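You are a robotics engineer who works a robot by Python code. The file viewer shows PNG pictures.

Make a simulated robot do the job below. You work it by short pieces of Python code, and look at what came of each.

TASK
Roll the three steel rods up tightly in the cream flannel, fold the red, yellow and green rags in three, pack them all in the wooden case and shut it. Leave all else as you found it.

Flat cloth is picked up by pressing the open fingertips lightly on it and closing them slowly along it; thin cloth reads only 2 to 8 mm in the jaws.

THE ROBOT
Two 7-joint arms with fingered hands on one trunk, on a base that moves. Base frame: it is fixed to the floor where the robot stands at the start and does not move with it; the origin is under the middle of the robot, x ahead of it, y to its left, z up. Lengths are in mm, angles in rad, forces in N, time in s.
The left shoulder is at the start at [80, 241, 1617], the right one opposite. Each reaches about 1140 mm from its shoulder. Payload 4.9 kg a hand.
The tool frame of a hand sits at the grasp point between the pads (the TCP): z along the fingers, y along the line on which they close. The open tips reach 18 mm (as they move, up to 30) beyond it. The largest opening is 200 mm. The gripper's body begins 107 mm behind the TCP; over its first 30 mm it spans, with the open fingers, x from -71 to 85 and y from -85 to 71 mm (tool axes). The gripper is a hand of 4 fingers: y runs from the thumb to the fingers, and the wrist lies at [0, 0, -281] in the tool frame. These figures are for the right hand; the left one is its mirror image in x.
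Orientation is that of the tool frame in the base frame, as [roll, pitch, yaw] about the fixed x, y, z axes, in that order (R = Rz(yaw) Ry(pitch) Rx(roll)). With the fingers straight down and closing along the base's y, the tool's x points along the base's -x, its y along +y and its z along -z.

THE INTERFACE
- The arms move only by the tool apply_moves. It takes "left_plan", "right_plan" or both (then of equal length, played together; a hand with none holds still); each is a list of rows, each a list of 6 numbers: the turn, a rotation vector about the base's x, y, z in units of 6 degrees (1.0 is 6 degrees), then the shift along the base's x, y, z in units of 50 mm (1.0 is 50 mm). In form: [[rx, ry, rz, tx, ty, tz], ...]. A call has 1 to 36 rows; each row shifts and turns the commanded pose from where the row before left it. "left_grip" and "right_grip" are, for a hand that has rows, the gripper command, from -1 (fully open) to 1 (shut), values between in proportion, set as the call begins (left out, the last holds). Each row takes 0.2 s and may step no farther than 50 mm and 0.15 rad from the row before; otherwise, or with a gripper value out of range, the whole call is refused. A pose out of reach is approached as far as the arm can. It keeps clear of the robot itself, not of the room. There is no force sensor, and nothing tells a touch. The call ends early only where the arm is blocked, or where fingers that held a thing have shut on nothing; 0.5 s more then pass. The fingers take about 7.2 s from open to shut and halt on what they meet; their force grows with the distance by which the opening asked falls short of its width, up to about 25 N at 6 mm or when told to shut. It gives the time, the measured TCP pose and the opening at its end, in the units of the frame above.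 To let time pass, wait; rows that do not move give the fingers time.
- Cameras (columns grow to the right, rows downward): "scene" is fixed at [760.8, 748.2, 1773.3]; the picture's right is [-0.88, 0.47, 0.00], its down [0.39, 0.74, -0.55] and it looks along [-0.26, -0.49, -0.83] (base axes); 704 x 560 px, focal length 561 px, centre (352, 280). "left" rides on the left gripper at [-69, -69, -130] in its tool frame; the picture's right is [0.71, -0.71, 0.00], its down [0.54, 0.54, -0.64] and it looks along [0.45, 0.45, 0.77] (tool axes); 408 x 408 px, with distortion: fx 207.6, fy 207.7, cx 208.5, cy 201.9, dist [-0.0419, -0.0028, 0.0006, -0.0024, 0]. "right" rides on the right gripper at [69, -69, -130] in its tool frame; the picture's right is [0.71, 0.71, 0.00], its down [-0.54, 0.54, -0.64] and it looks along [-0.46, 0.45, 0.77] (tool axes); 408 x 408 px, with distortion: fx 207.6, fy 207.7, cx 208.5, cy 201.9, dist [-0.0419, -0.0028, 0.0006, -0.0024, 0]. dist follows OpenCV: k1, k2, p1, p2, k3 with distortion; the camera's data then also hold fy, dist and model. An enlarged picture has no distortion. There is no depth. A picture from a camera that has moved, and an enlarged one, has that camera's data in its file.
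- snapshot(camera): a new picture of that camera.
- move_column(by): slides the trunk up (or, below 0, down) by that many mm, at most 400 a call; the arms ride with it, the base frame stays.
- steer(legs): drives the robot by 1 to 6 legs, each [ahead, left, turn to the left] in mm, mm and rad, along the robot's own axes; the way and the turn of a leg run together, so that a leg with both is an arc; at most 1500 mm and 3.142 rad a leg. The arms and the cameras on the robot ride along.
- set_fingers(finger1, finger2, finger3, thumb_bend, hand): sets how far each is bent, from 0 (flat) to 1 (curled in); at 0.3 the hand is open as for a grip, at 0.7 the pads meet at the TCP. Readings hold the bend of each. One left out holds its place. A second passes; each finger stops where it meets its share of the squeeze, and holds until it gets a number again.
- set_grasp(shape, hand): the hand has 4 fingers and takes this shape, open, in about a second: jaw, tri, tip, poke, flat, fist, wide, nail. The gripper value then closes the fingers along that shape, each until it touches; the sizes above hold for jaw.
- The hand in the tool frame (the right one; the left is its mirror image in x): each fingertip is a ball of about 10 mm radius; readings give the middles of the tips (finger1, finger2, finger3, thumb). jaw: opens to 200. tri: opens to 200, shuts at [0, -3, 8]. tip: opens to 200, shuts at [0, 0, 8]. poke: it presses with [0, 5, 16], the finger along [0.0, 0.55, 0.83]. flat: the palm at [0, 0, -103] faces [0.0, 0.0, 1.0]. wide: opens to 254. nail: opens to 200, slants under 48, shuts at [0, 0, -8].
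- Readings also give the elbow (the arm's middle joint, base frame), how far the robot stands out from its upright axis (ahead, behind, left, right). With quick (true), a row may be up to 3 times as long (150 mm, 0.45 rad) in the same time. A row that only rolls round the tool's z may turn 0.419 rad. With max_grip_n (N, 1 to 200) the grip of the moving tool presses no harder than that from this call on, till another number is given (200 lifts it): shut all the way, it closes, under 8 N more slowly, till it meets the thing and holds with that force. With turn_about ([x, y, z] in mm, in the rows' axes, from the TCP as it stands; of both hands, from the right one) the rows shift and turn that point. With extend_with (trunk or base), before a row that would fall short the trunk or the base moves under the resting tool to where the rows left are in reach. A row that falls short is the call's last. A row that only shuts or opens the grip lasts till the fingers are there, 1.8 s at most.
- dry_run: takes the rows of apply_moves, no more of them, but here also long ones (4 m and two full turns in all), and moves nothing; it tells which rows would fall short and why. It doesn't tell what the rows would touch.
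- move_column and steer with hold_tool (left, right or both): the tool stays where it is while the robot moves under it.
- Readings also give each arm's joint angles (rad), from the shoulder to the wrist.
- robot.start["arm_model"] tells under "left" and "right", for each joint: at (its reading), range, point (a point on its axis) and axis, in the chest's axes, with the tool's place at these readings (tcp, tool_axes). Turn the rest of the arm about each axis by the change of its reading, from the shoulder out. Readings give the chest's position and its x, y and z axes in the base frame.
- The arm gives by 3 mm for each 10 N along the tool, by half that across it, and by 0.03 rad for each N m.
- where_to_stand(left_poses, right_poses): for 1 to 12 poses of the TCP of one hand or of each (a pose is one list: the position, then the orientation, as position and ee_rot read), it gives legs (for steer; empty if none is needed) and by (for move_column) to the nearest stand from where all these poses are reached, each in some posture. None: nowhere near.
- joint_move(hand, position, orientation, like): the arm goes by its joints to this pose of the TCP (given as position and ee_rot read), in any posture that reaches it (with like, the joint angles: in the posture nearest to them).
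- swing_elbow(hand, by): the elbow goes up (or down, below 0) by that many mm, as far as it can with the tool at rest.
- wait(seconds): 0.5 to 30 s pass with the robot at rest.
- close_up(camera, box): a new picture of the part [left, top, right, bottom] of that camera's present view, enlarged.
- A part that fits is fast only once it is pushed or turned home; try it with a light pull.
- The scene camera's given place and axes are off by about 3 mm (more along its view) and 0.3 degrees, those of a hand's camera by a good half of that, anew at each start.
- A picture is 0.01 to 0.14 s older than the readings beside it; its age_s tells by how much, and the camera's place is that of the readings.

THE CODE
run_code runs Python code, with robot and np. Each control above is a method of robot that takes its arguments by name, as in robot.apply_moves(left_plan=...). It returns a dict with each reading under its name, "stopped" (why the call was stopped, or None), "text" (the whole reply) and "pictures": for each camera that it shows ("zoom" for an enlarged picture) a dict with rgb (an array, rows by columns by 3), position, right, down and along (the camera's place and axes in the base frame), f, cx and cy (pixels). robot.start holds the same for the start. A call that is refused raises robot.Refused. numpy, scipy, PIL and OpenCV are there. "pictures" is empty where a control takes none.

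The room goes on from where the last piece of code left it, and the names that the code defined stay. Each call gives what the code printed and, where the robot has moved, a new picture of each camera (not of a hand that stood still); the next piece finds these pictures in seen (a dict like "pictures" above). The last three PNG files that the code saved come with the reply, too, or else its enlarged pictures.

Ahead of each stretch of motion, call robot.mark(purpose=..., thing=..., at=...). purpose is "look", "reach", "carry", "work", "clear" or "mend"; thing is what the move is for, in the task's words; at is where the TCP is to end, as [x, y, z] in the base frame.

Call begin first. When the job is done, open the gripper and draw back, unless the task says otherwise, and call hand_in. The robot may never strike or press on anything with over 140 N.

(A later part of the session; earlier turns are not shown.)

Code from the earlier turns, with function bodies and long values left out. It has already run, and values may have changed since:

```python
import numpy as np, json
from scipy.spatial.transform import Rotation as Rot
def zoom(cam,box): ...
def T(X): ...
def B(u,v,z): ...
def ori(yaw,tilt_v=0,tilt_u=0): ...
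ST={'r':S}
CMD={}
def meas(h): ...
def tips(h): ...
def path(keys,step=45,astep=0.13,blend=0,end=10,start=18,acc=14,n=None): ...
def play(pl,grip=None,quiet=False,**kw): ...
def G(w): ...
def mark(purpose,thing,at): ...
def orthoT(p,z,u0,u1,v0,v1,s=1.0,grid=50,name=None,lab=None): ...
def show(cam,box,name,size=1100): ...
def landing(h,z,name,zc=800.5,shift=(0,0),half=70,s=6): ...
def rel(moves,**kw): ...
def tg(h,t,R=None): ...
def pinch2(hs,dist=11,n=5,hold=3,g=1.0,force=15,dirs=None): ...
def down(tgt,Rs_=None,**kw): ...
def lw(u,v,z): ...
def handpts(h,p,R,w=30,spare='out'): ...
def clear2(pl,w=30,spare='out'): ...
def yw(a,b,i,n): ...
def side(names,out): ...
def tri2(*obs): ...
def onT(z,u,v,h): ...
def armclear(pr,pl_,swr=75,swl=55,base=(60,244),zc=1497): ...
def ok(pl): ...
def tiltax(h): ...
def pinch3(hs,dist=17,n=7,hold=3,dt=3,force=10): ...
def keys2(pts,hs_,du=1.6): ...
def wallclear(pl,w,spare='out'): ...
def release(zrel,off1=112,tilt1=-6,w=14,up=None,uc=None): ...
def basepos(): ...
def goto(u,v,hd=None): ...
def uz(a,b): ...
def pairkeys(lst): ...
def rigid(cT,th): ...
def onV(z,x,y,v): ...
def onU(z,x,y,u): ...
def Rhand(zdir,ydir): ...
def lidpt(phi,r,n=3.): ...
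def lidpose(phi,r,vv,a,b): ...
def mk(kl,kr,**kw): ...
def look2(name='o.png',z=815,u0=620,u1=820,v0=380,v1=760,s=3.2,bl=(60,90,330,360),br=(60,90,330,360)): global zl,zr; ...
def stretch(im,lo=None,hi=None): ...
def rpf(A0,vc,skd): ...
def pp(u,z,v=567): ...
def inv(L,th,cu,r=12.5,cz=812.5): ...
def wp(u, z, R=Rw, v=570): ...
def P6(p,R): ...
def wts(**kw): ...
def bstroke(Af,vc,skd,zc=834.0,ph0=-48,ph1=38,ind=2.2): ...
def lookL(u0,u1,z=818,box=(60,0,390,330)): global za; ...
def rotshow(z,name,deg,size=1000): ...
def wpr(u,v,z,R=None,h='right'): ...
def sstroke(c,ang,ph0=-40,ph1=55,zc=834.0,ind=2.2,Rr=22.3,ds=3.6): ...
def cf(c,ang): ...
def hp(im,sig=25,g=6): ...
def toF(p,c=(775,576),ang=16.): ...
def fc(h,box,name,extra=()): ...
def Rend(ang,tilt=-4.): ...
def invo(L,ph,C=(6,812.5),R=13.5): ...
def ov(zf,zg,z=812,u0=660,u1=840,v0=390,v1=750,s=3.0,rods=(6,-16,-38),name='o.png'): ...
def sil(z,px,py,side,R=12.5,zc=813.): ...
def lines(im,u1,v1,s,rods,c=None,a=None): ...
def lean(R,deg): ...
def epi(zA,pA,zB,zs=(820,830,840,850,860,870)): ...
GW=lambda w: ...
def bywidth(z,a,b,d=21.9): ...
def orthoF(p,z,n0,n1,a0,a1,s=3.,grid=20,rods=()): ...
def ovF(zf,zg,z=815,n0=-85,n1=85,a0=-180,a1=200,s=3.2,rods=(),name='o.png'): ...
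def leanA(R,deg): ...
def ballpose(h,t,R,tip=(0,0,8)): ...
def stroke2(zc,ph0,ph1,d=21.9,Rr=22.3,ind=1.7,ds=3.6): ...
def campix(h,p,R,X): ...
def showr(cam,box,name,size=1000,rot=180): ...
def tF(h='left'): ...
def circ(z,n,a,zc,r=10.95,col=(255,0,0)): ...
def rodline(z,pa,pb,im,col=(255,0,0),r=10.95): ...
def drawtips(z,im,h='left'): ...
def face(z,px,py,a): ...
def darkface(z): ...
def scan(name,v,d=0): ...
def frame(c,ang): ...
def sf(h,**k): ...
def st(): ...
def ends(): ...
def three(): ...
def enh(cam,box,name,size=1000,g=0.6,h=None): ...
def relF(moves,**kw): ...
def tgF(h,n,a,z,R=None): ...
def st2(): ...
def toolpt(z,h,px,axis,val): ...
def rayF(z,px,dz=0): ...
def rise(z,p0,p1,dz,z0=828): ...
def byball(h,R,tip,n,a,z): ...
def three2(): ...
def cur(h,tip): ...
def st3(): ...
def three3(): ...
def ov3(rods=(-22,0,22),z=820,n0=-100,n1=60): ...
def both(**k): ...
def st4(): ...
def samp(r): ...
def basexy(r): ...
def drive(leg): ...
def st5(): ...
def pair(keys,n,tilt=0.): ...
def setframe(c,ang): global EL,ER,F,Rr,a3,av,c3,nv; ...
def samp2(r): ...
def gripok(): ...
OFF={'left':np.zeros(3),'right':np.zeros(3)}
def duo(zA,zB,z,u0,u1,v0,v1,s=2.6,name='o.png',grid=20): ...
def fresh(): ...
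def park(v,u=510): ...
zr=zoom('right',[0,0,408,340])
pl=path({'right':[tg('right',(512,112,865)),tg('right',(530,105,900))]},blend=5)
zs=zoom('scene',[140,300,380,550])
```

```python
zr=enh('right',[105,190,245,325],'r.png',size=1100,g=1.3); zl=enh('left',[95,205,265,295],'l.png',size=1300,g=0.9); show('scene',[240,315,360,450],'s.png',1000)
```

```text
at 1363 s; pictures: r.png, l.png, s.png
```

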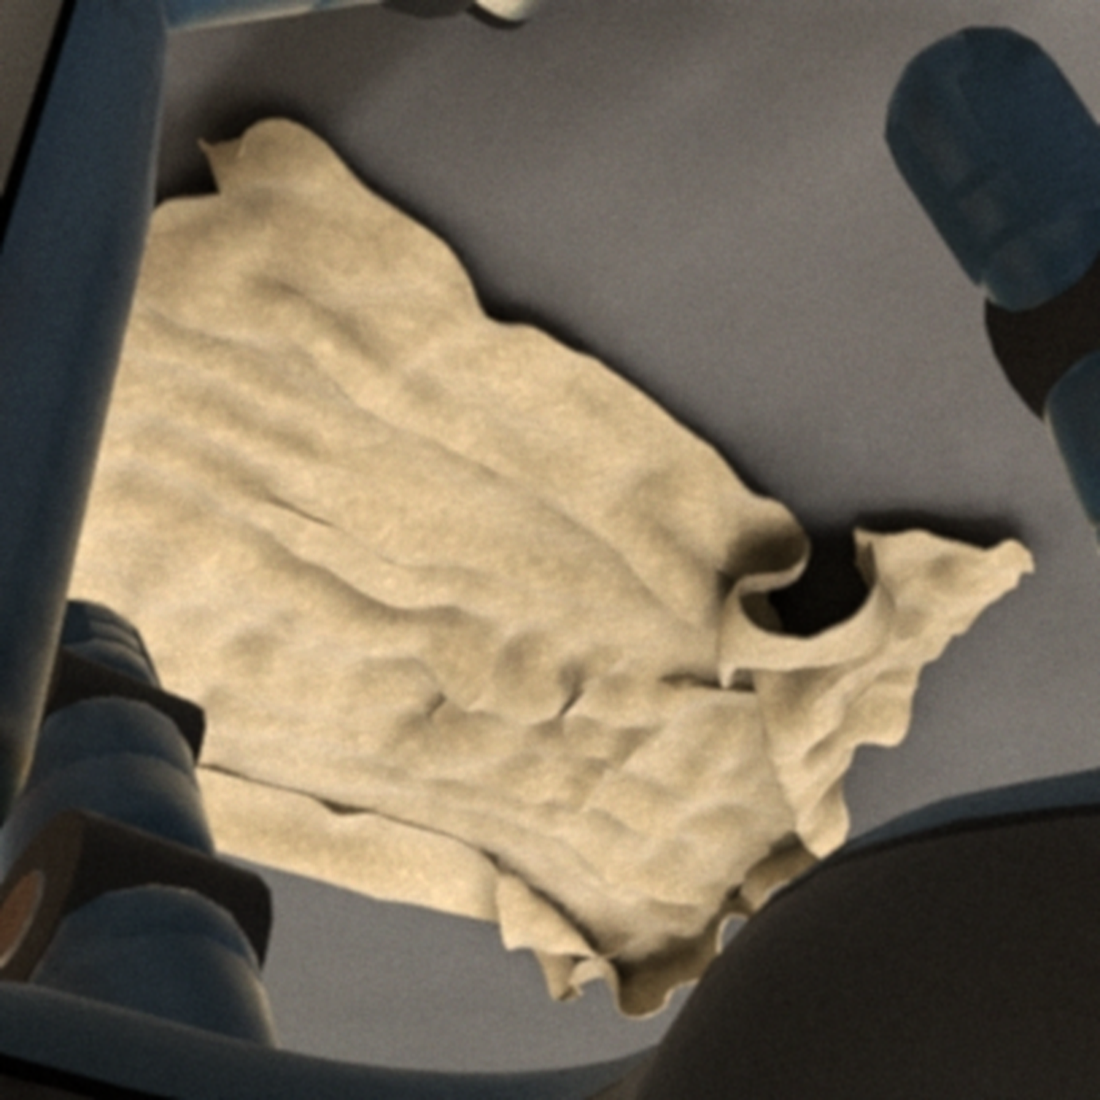

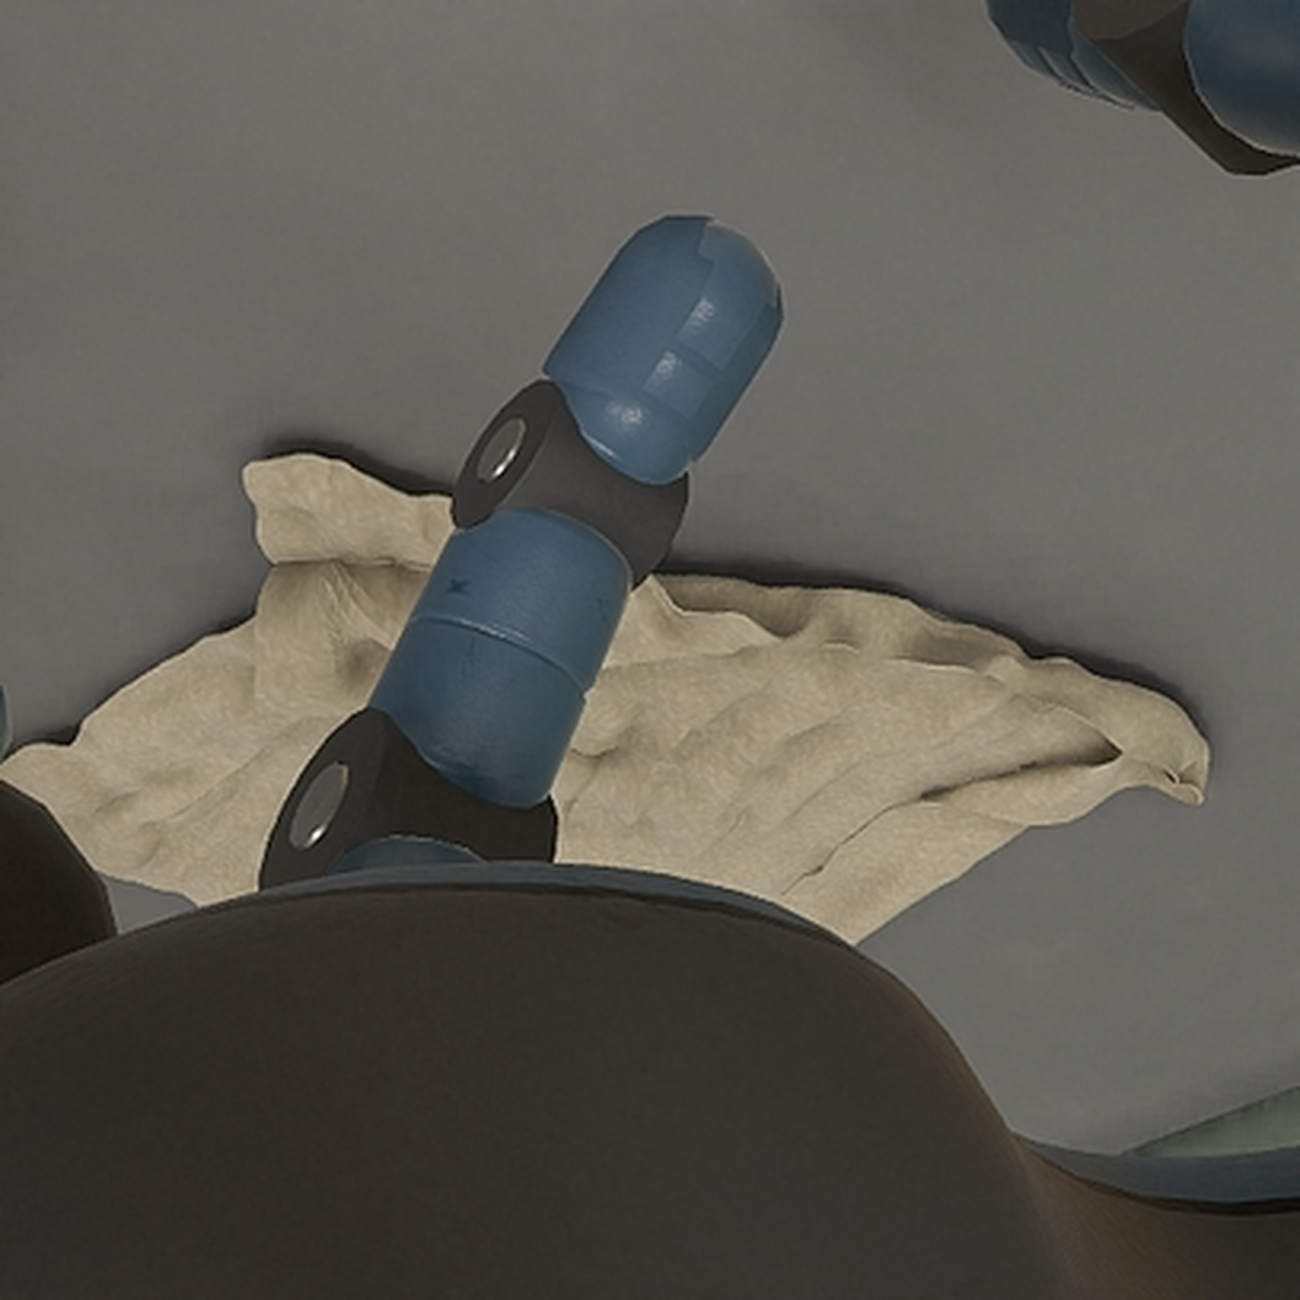

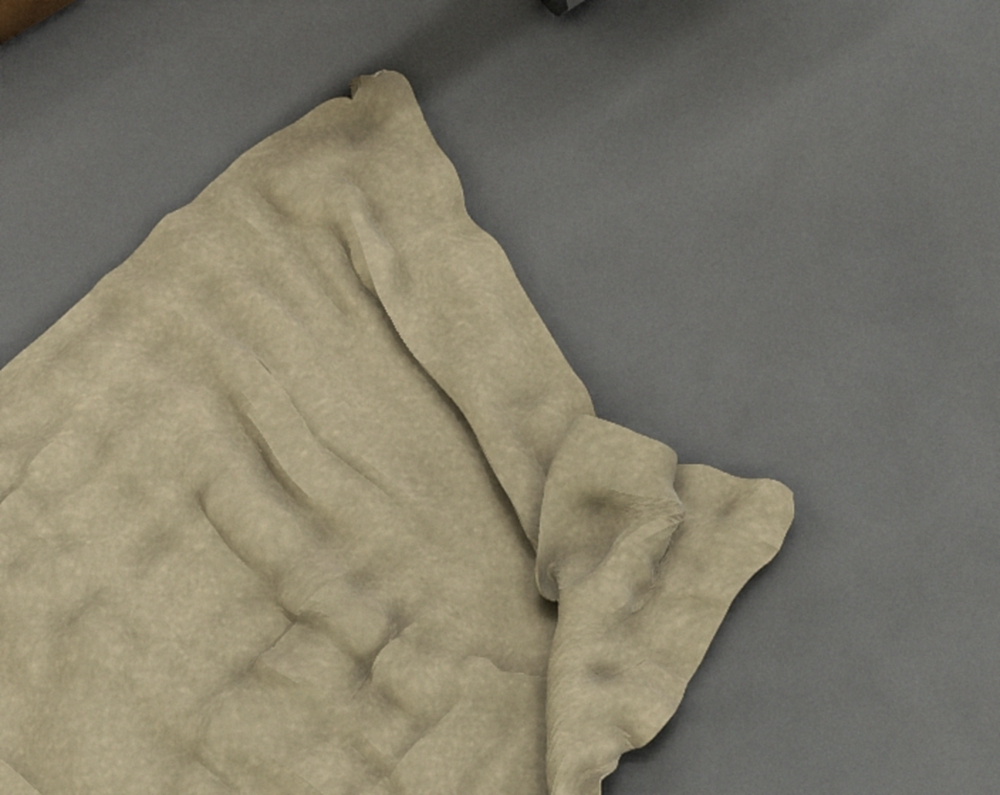

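```python
mark('reach','cream flannel',B(652,297,820))
pl=path({'right':[tg('right',(520,-20,915),ori(0))],'left':[tg('left',(640,330,915),ori(-125))]}); print(clear2(pl,34)); ok(pl); play(pl,grip={'left':G(34)},quiet=True)
goto(70,275); fresh()
pl=path({'left':[tg('left',(649,297,850),ori(-90))]}); print(clear2(pl,34)); ok(pl); play(pl); fresh(); print(tips('left').round(1))
zl=zoom('left',[40,20,360,320]); landing('left',zl,'l.png',zc=805,half=70,s=6); enh('left',[100,60,300,260],'l2.png',size=900,g=0.85)
```

```text
[278, 275, 272, 247, 221, 198, 176, 160, 152, 148]
None [ 70.1 277.8] 0.172 [array([644.6, 408.2, 914.5]), array([524.4,  58.7, 915.3])]
[143, 131, 119, 116, 115, 101, 92, 88]
left t=1370.6 T [649.  294.7 850.8] err [-0.  -2.3  0.8] rot err 0.2 w 32.9 tip bend [0.0, 0.63, 0.0, 0.63] q [0.504, 1.073, -1.89, 1.672, 1.023, -1.342, 1.316]
[[649.7 148.3 863. ]
 [675.  294.8 842.4]
 [648.7 438.7 864.2]
 [621.7 294.5 842.4]]
at 1371 s; pictures: scene, right, left, l.png, l2.png
```

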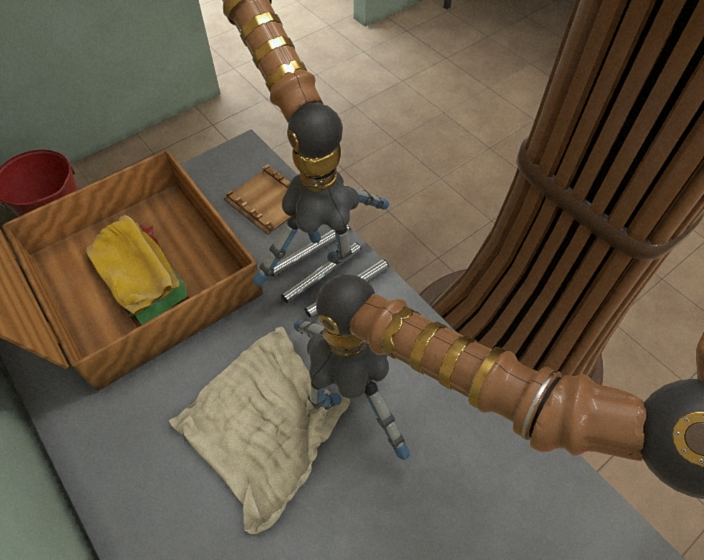

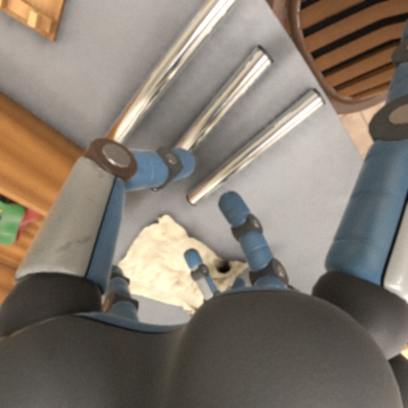

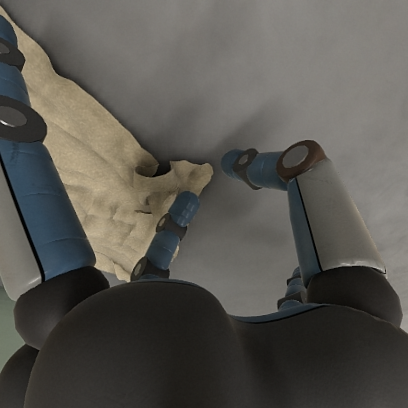

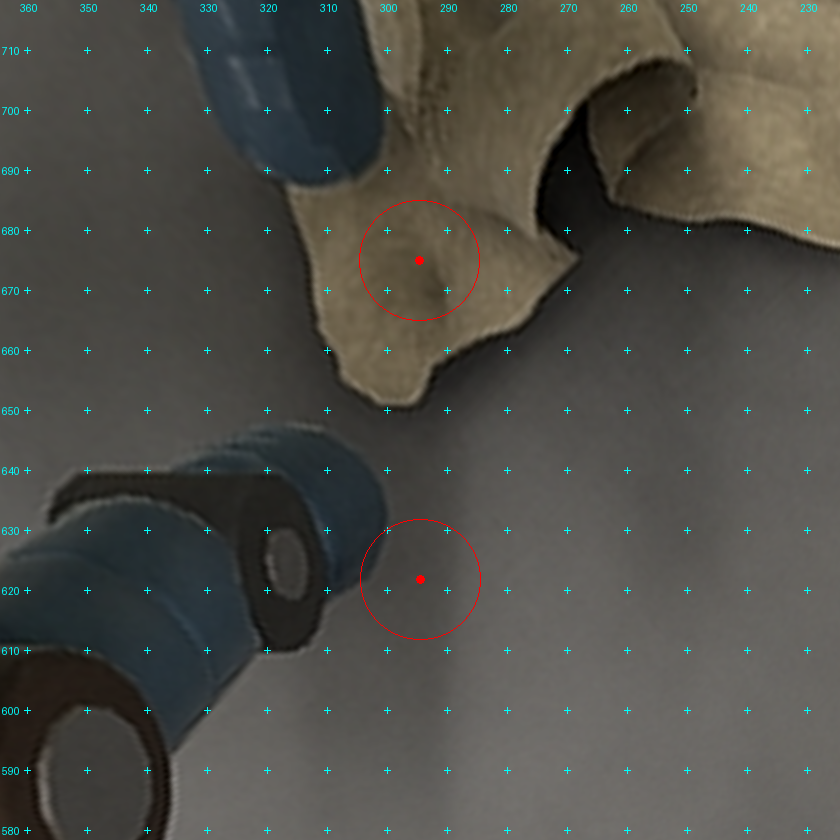

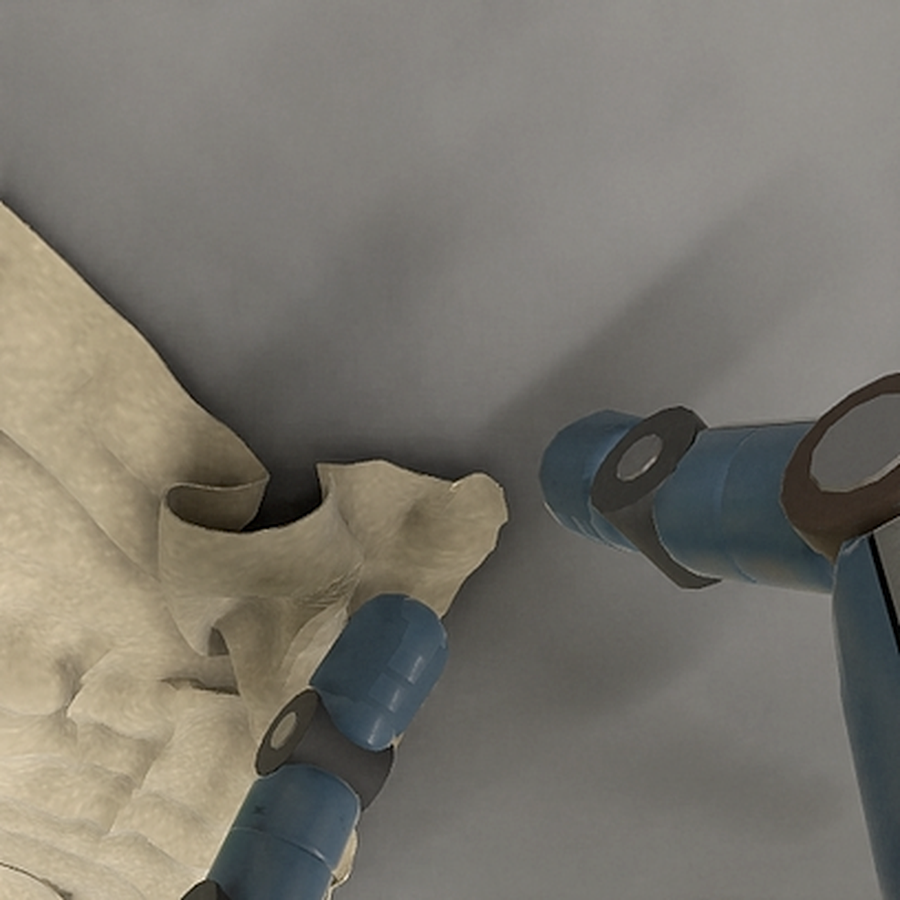

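```python
play(path({'left':[tg('left',(655.5,298,819.5))]},step=12,start=10,end=4,acc=4)); print(tips('left').round(1))
pinch3(['left'],dist=16,n=7,hold=3,dt=3,force=12); print(tips('left').round(1))
mark('work','cream flannel',B(620,480,850))
play(rel({'left':[(-6,12,32)]},n=4))
enh('left',[80,60,320,300],'l.png',size=900,g=0.85)
```

```text
left t=1371.9 T [655.4 297.8 819.7] err [-0.1 -2.5  1. ] rot err 0.2 w 33.1 tip bend [0.0, 0.64, 0.0, 0.63] q [0.49, 1.047, -1.913, 1.597, 1.007, -1.29, 1.283]
[[656.1 151.5 831.9]
 [681.4 298.  811.3]
 [655.1 441.9 833.1]
 [628.1 297.7 811.3]]
clear [102, 103, 104, 105, 105, 106, 106, 106, 106, 106]
left t=1374.4 T [671.7 297.3 822.4] err [ 0.2 -3.   3.7] rot err 0.1 w 0.0 tip bend [0.15, 0.68, 0.14, 0.7] q [0.49, 1.049, -1.908, 1.595, 0.963, -1.274, 1.293]
[[671.4 166.  824.9]
 [679.5 297.2 812.5]
 [671.8 429.6 824.5]
 [667.1 297.2 810.5]]
left t=1375.7 T [665.6 310.2 851. ] err [ 0.1 -2.1  0.3] rot err 0.2 w 0.0 tip bend [0.12, 0.7, 0.11, 0.7] q [0.536, 1.089, -1.911, 1.684, 0.984, -1.311, 1.314]
at 1376 s; pictures: scene, left, l.png
```

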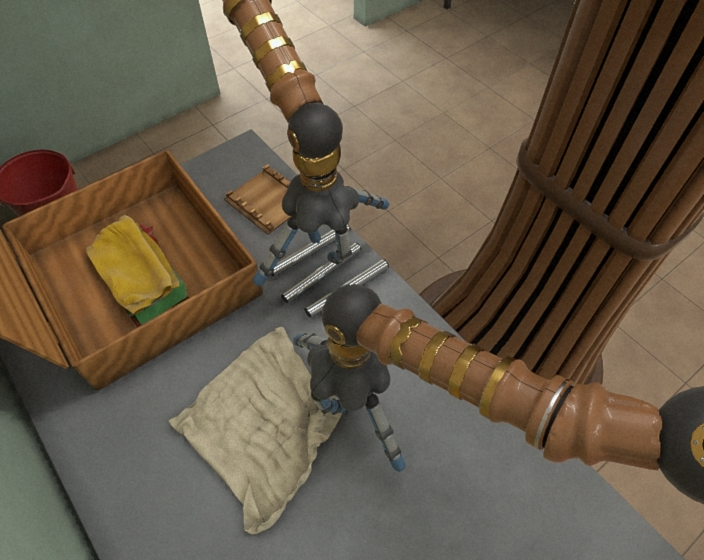

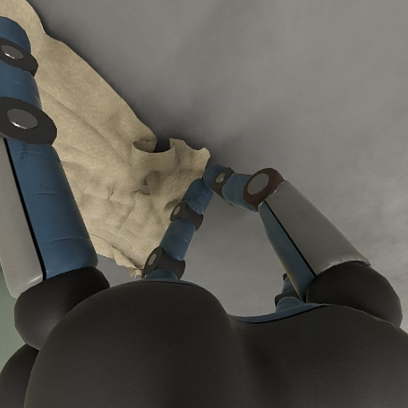

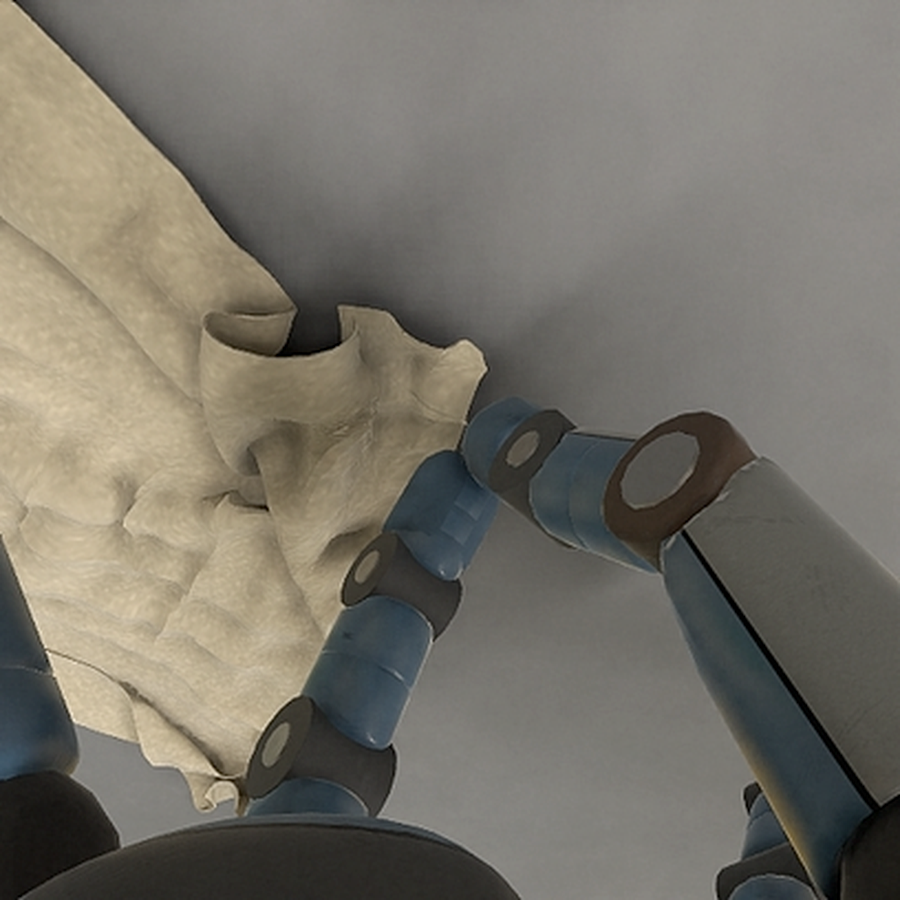

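```python
mark('work','cream flannel',B(630,440,819))
RL=ori(-180-10); RR=ori(-20)
pl=path({'left':[tg('left',(672,305,858),ori(-140)),tg('left',(676,298,845),RL)],'right':[tg('right',(600,100,905),ori(-10)),tg('right',(684,130,845),RR)]},blend=10,step=30)
print(clear2(pl,10),ok(pl)); play(pl,grip={'left':G(8),'right':G(8)}); fresh()
zl=zoom('left',[40,20,360,320]); zr=zoom('right',[40,20,360,320]); landing('left',zl,'l.png',zc=806,half=60,s=6); landing('right',zr,'r.png',zc=806,half=60,s=6)
```

```text
[101, 107, 87, 72, 66, 68, 72, 76, 76, 62, 50, 41, 36, 35, 35] True
left t=1379.7 T [676.8 298.  844. ] err [ 0.8 -2.3 -0.2] rot err 0.3 w 7.9 tip bend [0.0, 0.69, 0.0, 0.68] q [0.379, 1.295, -2.084, 1.59, 1.237, -1.084, -0.379]
right t=1379.7 T [683.2 129.7 844.9] err [-0.9 -3.3 -0.6] rot err 0.3 w 6.9 tip bend [0.0, 0.69, 0.0, 0.69] q [0.632, 1.314, -2.124, 1.674, 1.215, -1.07, -0.014]
at 1380 s; pictures: scene, right, left, l.png, r.png
```

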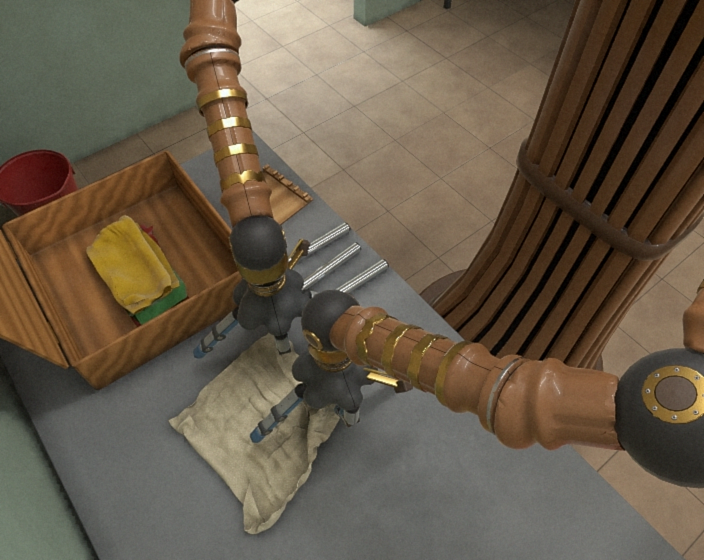

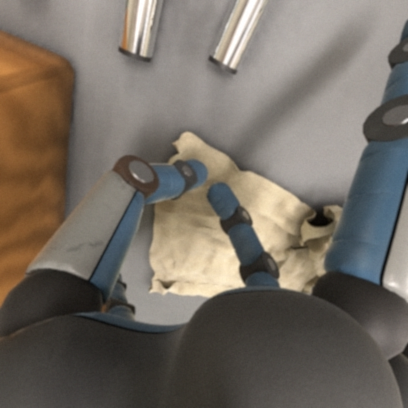

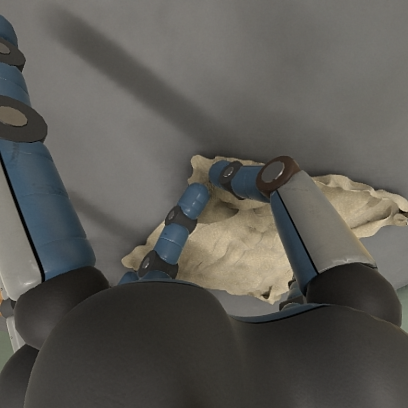

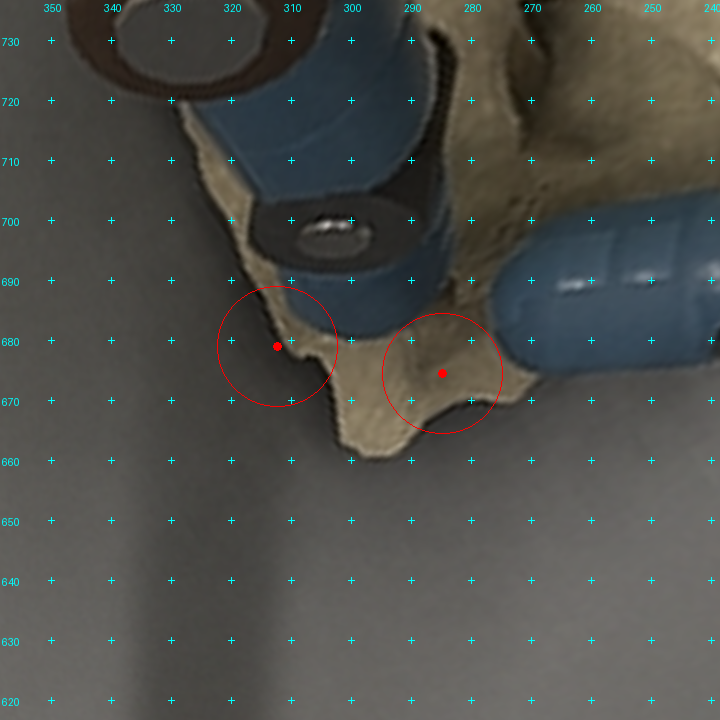

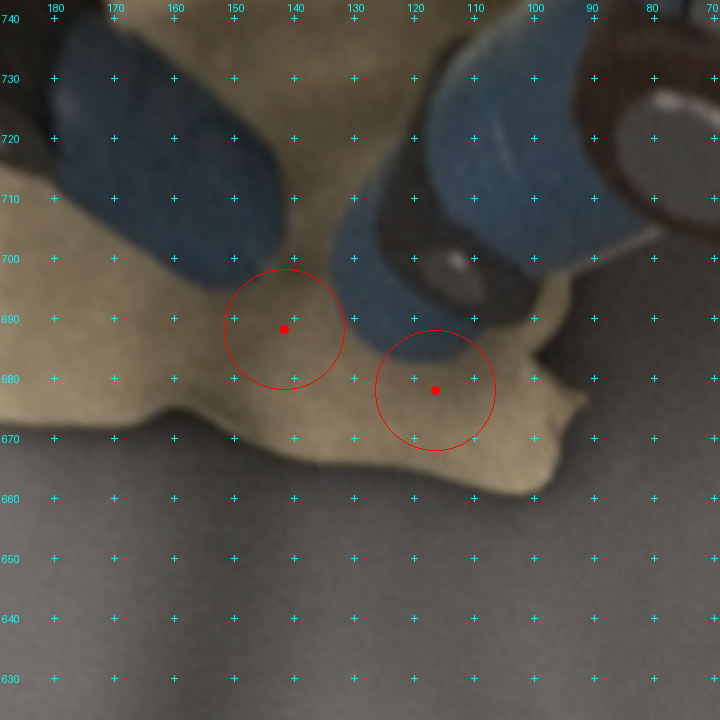

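```python
RL2=Rot.from_rotvec(tiltax('left')*np.radians(10))*RL; print(T(RL2.apply([0,1,0])).round(2))
if RL2.apply([0,1,0])[2]<0: RL2=Rot.from_rotvec(tiltax('left')*np.radians(-10))*RL
TL=(0,-14,8)
play(path({'left':[ballpose('left',(680,295,810.0),RL2,TL)],'right':[tg('right',(684,131,818.2))]},n=4)); print(tips('left')[[1,3]].round(1),tips('right')[[1,3]].round(1))
pl=path({'left':[ballpose('left',(662,385,810.0),RL2,TL),ballpose('left',(628,447,810.0),RL2,TL)],'right':[tg('right',(676,160,818.2)),tg('right',(642,193,818.2))]},step=18,start=8,end=6,acc=5,blend=10)
print(len(pl['left']),clear2(pl,8)); play(pl)
zs=zoom('scene',[140,320,440,560]); orthoT(zs,805,580,960,80,500,s=2.6,grid=20,name='o.png')
enh('left',[0,60,408,320],'l.png',size=1000,g=0.85); enh('right',[80,60,380,320],'r.png',size=800,g=1.0)
```

```text
[-0.2 -1.   0.2]
left t=1380.9 T [677.3 283.  821.4] err [ 0.2 -2.   0.9] rot err 0.3 w 7.9 tip bend [0.0, 0.69, 0.0, 0.68] q [0.452, 1.215, -2.059, 1.545, 1.269, -0.953, -0.515]
right t=1380.9 T [683.9 131.8 819.8] err [-0.9 -2.5  1. ] rot err 0.3 w 7.0 tip bend [0.0, 0.69, 0.0, 0.69] q [0.618, 1.272, -2.135, 1.62, 1.192, -1.051, -0.03]
[[675.  268.7 815.8]
 [679.9 294.6 812. ]] [[688.8 143.8 811.8]
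 [679.4 118.8 811.6]]
12 [44, 52, 63, 73, 84, 94, 103, 109, 116, 121, 125, 127]
left t=1383.8 T [625.8 435.2 821.9] err [ 0.8 -1.9  1.4] rot err 0.3 w 7.6 tip bend [0.0, 0.69, 0.0, 0.68] q [0.785, 1.295, -2.215, 1.778, 1.206, -0.887, -0.586]
right t=1383.8 T [642.3 194.5 819.9] err [-0.5 -1.8  1.1] rot err 0.2 w 8.1 tip bend [0.0, 0.68, 0.0, 0.68] q [0.541, 1.244, -2.133, 1.695, 1.127, -1.089, 0.138]
at 1384 s; pictures: scene, right, left, o.png, l.png, r.png
```

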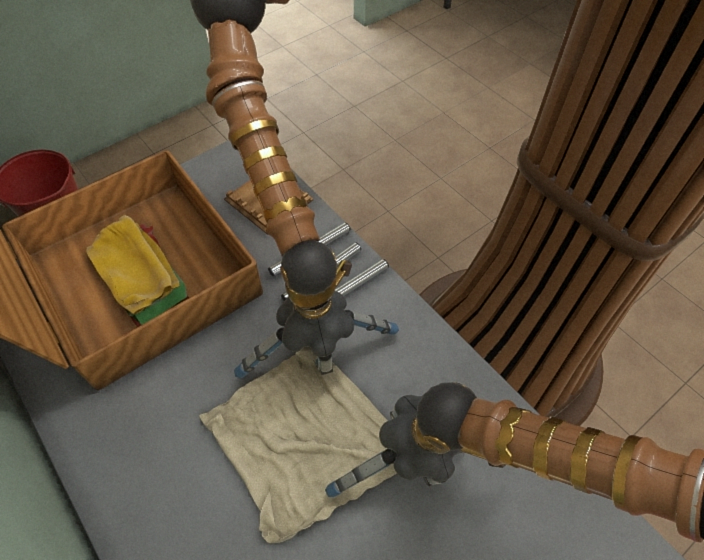

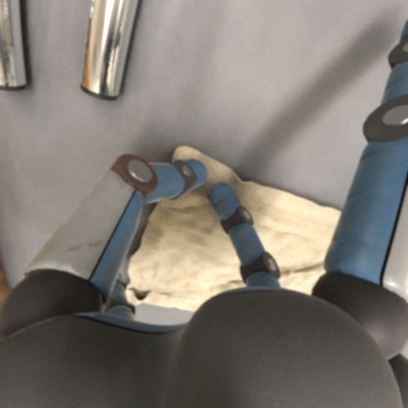

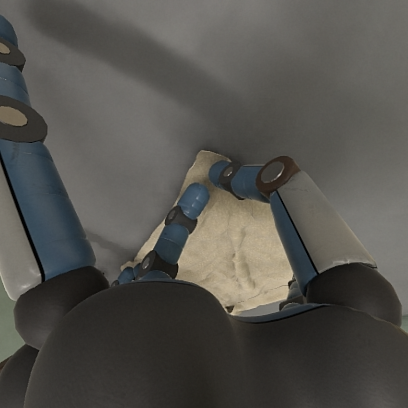

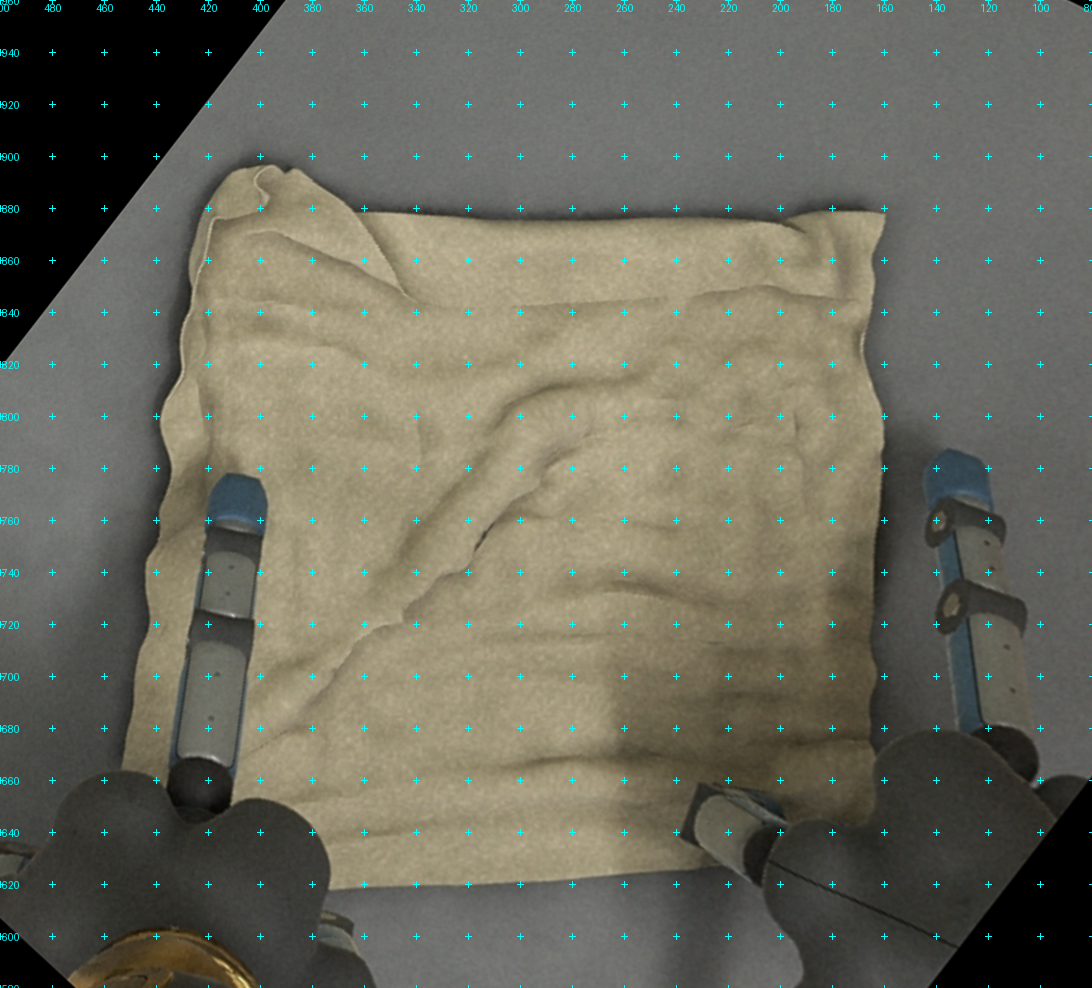

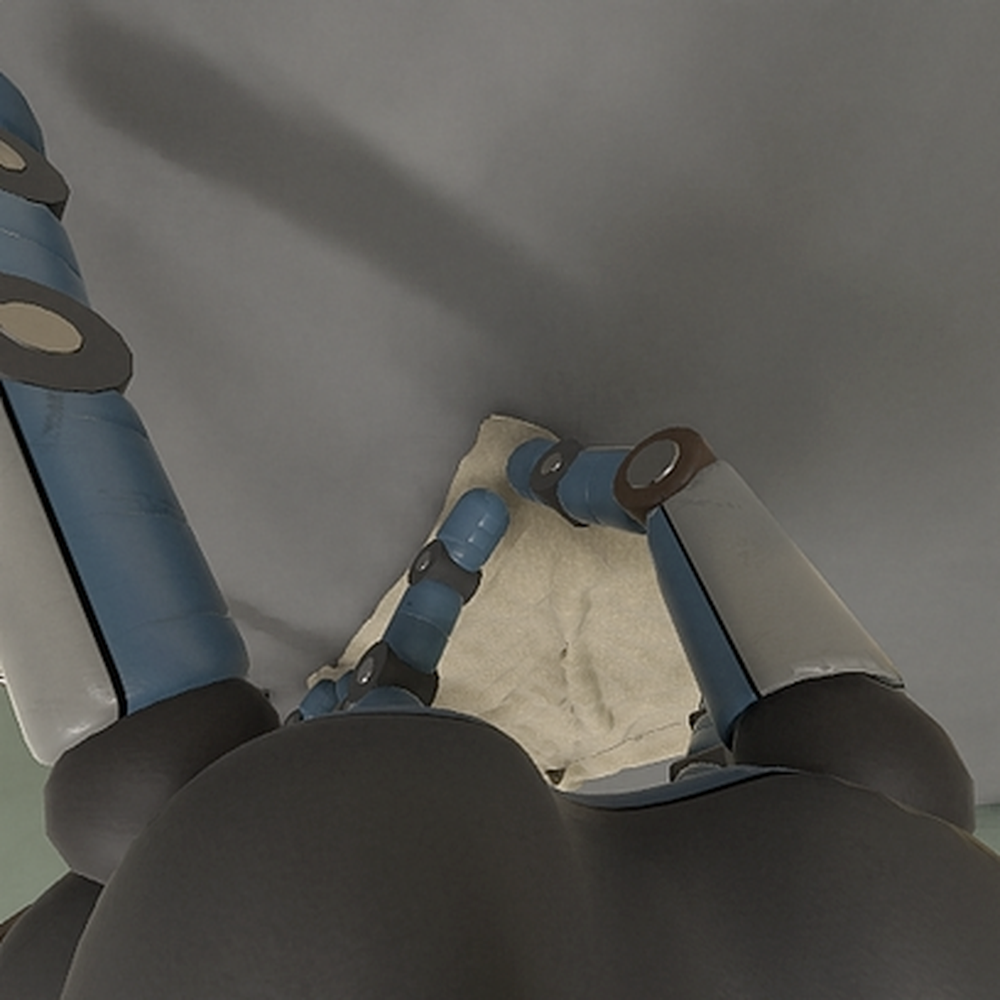

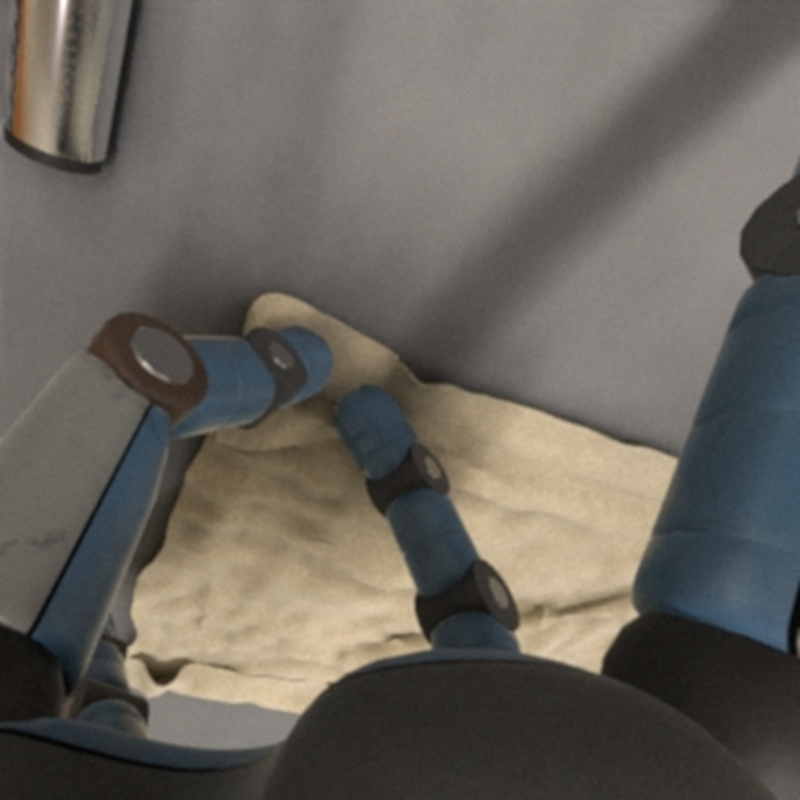

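```python
pl=path({'left':[ballpose('left',(640,445,850),RL2,TL),ballpose('left',(840,408,855),RL2,TL),ballpose('left',(850,408,810.0),RL2,TL)]},blend=10,end=6)
print(ok(pl),clear2(pl,8)); play(pl,quiet=True); print(tips('left')[[1,3]].round(1))
play(path({'left':[ballpose('left',(868,440,810.0),RL2,TL)]},n=5))
mark('clear','cream flannel',B(800,520,900))
pl=path({'left':[ballpose('left',(868,442,850),RL2,TL),tg('left',(760,560,930),ori(-180))],'right':[tg('right',(640,192,860)),tg('right',(510,112,875),ori(0))]},blend=12)
print(ok(pl)); play(pl,grip={'right':G(36)},quiet=True); fresh()
zs=zoom('scene',[140,320,440,560]); orthoT(zs,805,580,960,80,500,s=2.6,grid=20,name='o.png')
zr=zoom('right',[0,0,408,340]); orthoT(zr,812,390,650,-60,160,s=3.4,grid=20,name='r.png')
```

```text
True [126, 118, 109, 110, 121, 140, 156, 158, 161, 162]
[[845.4 381.7 816.1]
 [850.3 407.5 812.2]]
left t=1387.8 T [865.9 427.9 821.5] err [ 0.8 -2.2  1. ] rot err 0.3 w 6.8 tip bend [0.0, 0.69, 0.0, 0.69] q [0.408, 1.196, -1.897, 0.911, 1.628, -1.023, -1.237]
True
at 1391 s; pictures: scene, right, left, o.png, r.png
```

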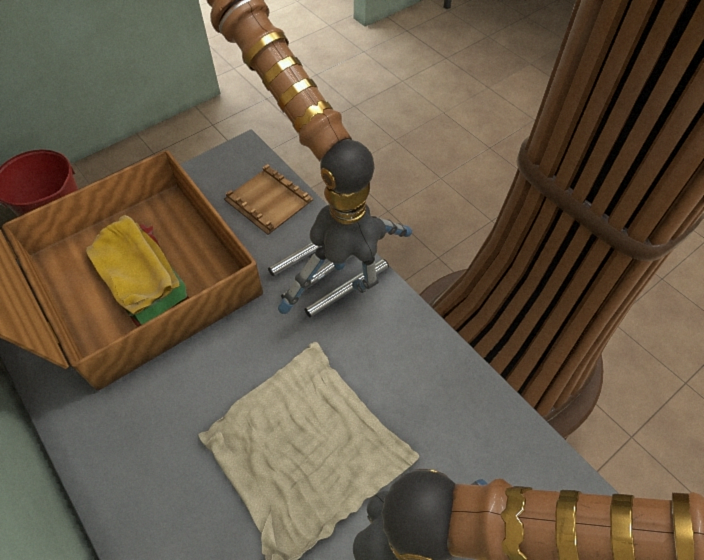

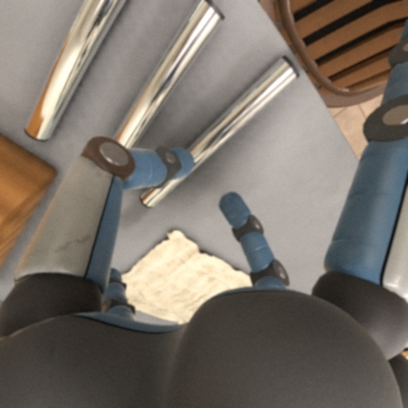

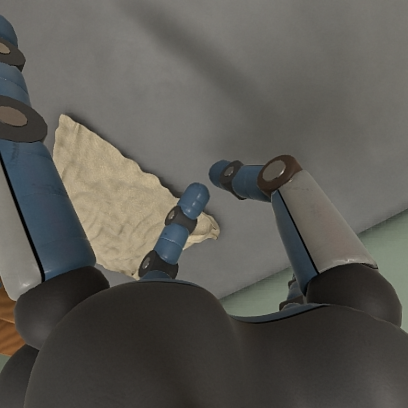

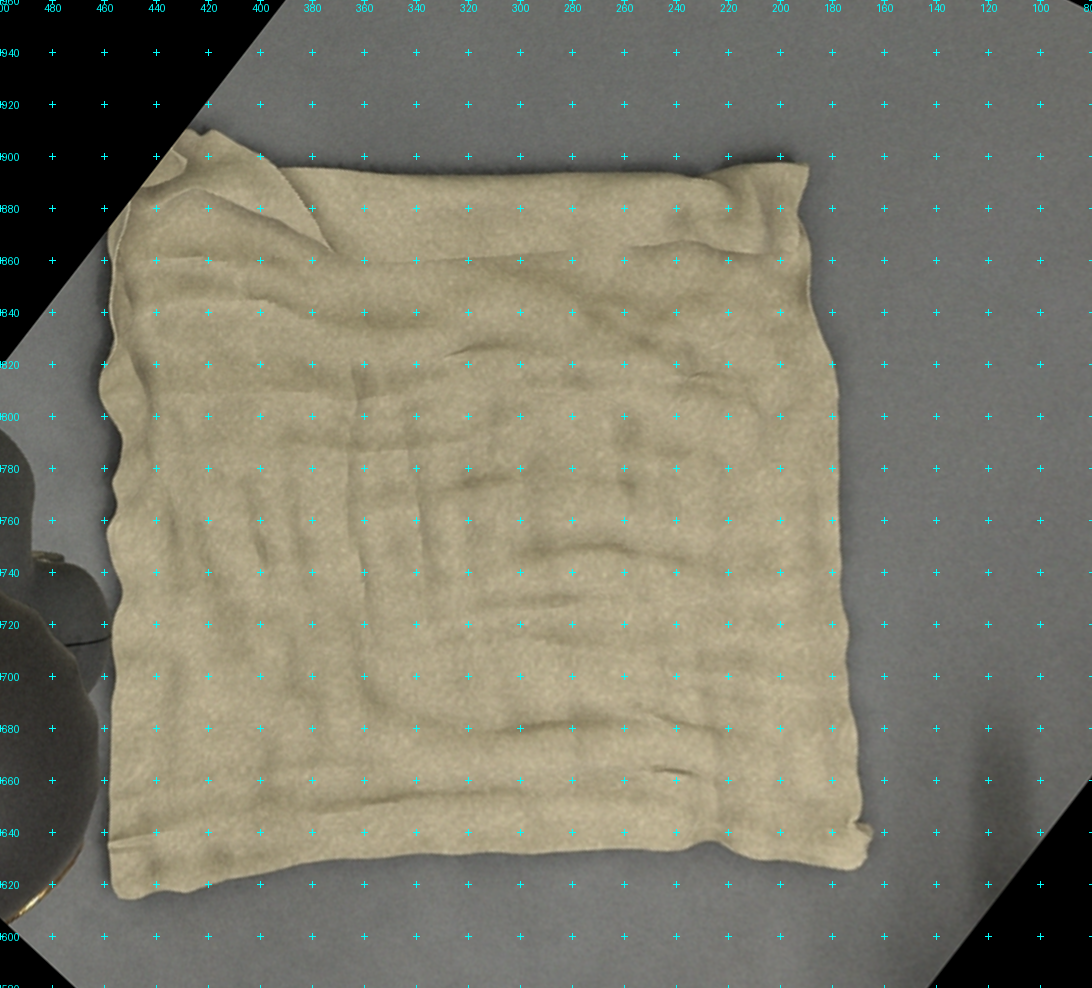

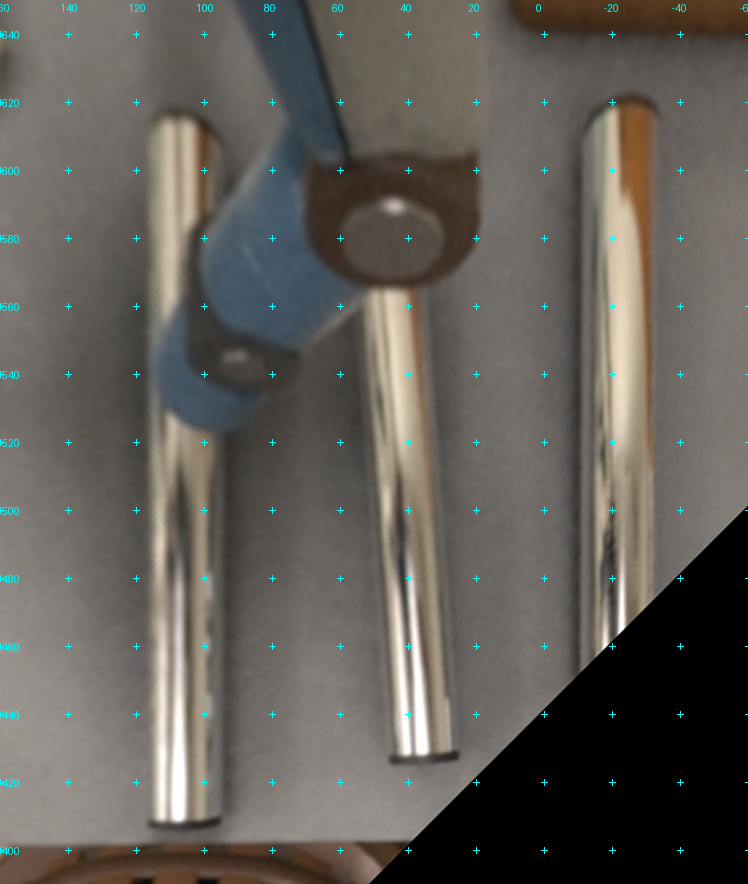

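```python
def grab(u,v,yaw):
    mark('reach','steel rod',B(u,v,820))
    play(path({'right':[tg('right',(u,v,842),ori(yaw)),tg('right',(u,v,820.0),ori(yaw))]},step=22,end=4,acc=6,blend=4),quiet=True); print(tips('right')[[1,3]].round(1))
    pinch2(['right'],dist=0,n=1,hold=3,force=200)
def lay(u,v=317):
    mark('carry','steel rod',B(u,v,821)); p=T(meas('right')[0]); R0=CMD['right'][1]
    play(path({'right':[tg('right',(p[0],p[1]+3,850),R0)]},n=3),quiet=True)
    w=ST['r']['right_grip_width']; print('w',w)
    if not 9<w<24: return False
    pl=path({'right':[tg('right',(p[0]+40,max(p[1]+50,150),885),ori(-15)),tg('right',(u-20,v-15,880),ori(-85)),tg('right',(u,v,858),ori(-90)),tg('right',(u,v,821.3),ori(-90))]},blend=12,step=38,end=5,acc=10)
    print(min(clear2(pl,14)))
    if not ok(pl): return False
    play(pl); print(tips('right').round(1))
    mark('clear','steel rod',B(u,v,870))
    play(rel({'right':[(0,0,0)]},n=3),grip={'right':G(29)},quiet=True)
    play(rel({'right':[(0,0,42)]},n=4),quiet=True); return True
grab(509,105.5,0); lay(809); fresh()
zr=zoom('right',[0,0,408,340]); orthoT(zr,812.5,680,880,170,470,s=3.4,grid=20,name='r.png')
```

```text
[[510.1 132.2 811.7]
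 [509.7  77.4 811.4]]
right t=1394.2 T [508.9 105.2 819.4] err [-0.9 -2.6 -0.6] rot err 0.3 w 17.2 tip bend [0.22, 0.67, 0.22, 0.67] q [0.764, 1.325, -2.382, 2.054, 0.88, -1.031, 0.026]
w 17.2
77
right t=1399.4 T [809.8 317.2 821.3] err [-0.1 -2.1  0. ] rot err 0.2 w 16.9 tip bend [0.26, 0.67, 0.22, 0.67] q [0.117, 1.101, -1.709, 0.967, 1.237, -1.204, 0.944]
[[809.7 433.9 815.6]
 [828.1 316.4 813.4]
 [809.6 195.9 816.1]
 [793.3 317.7 813.7]]
at 1402 s; pictures: scene, right, r.png
```

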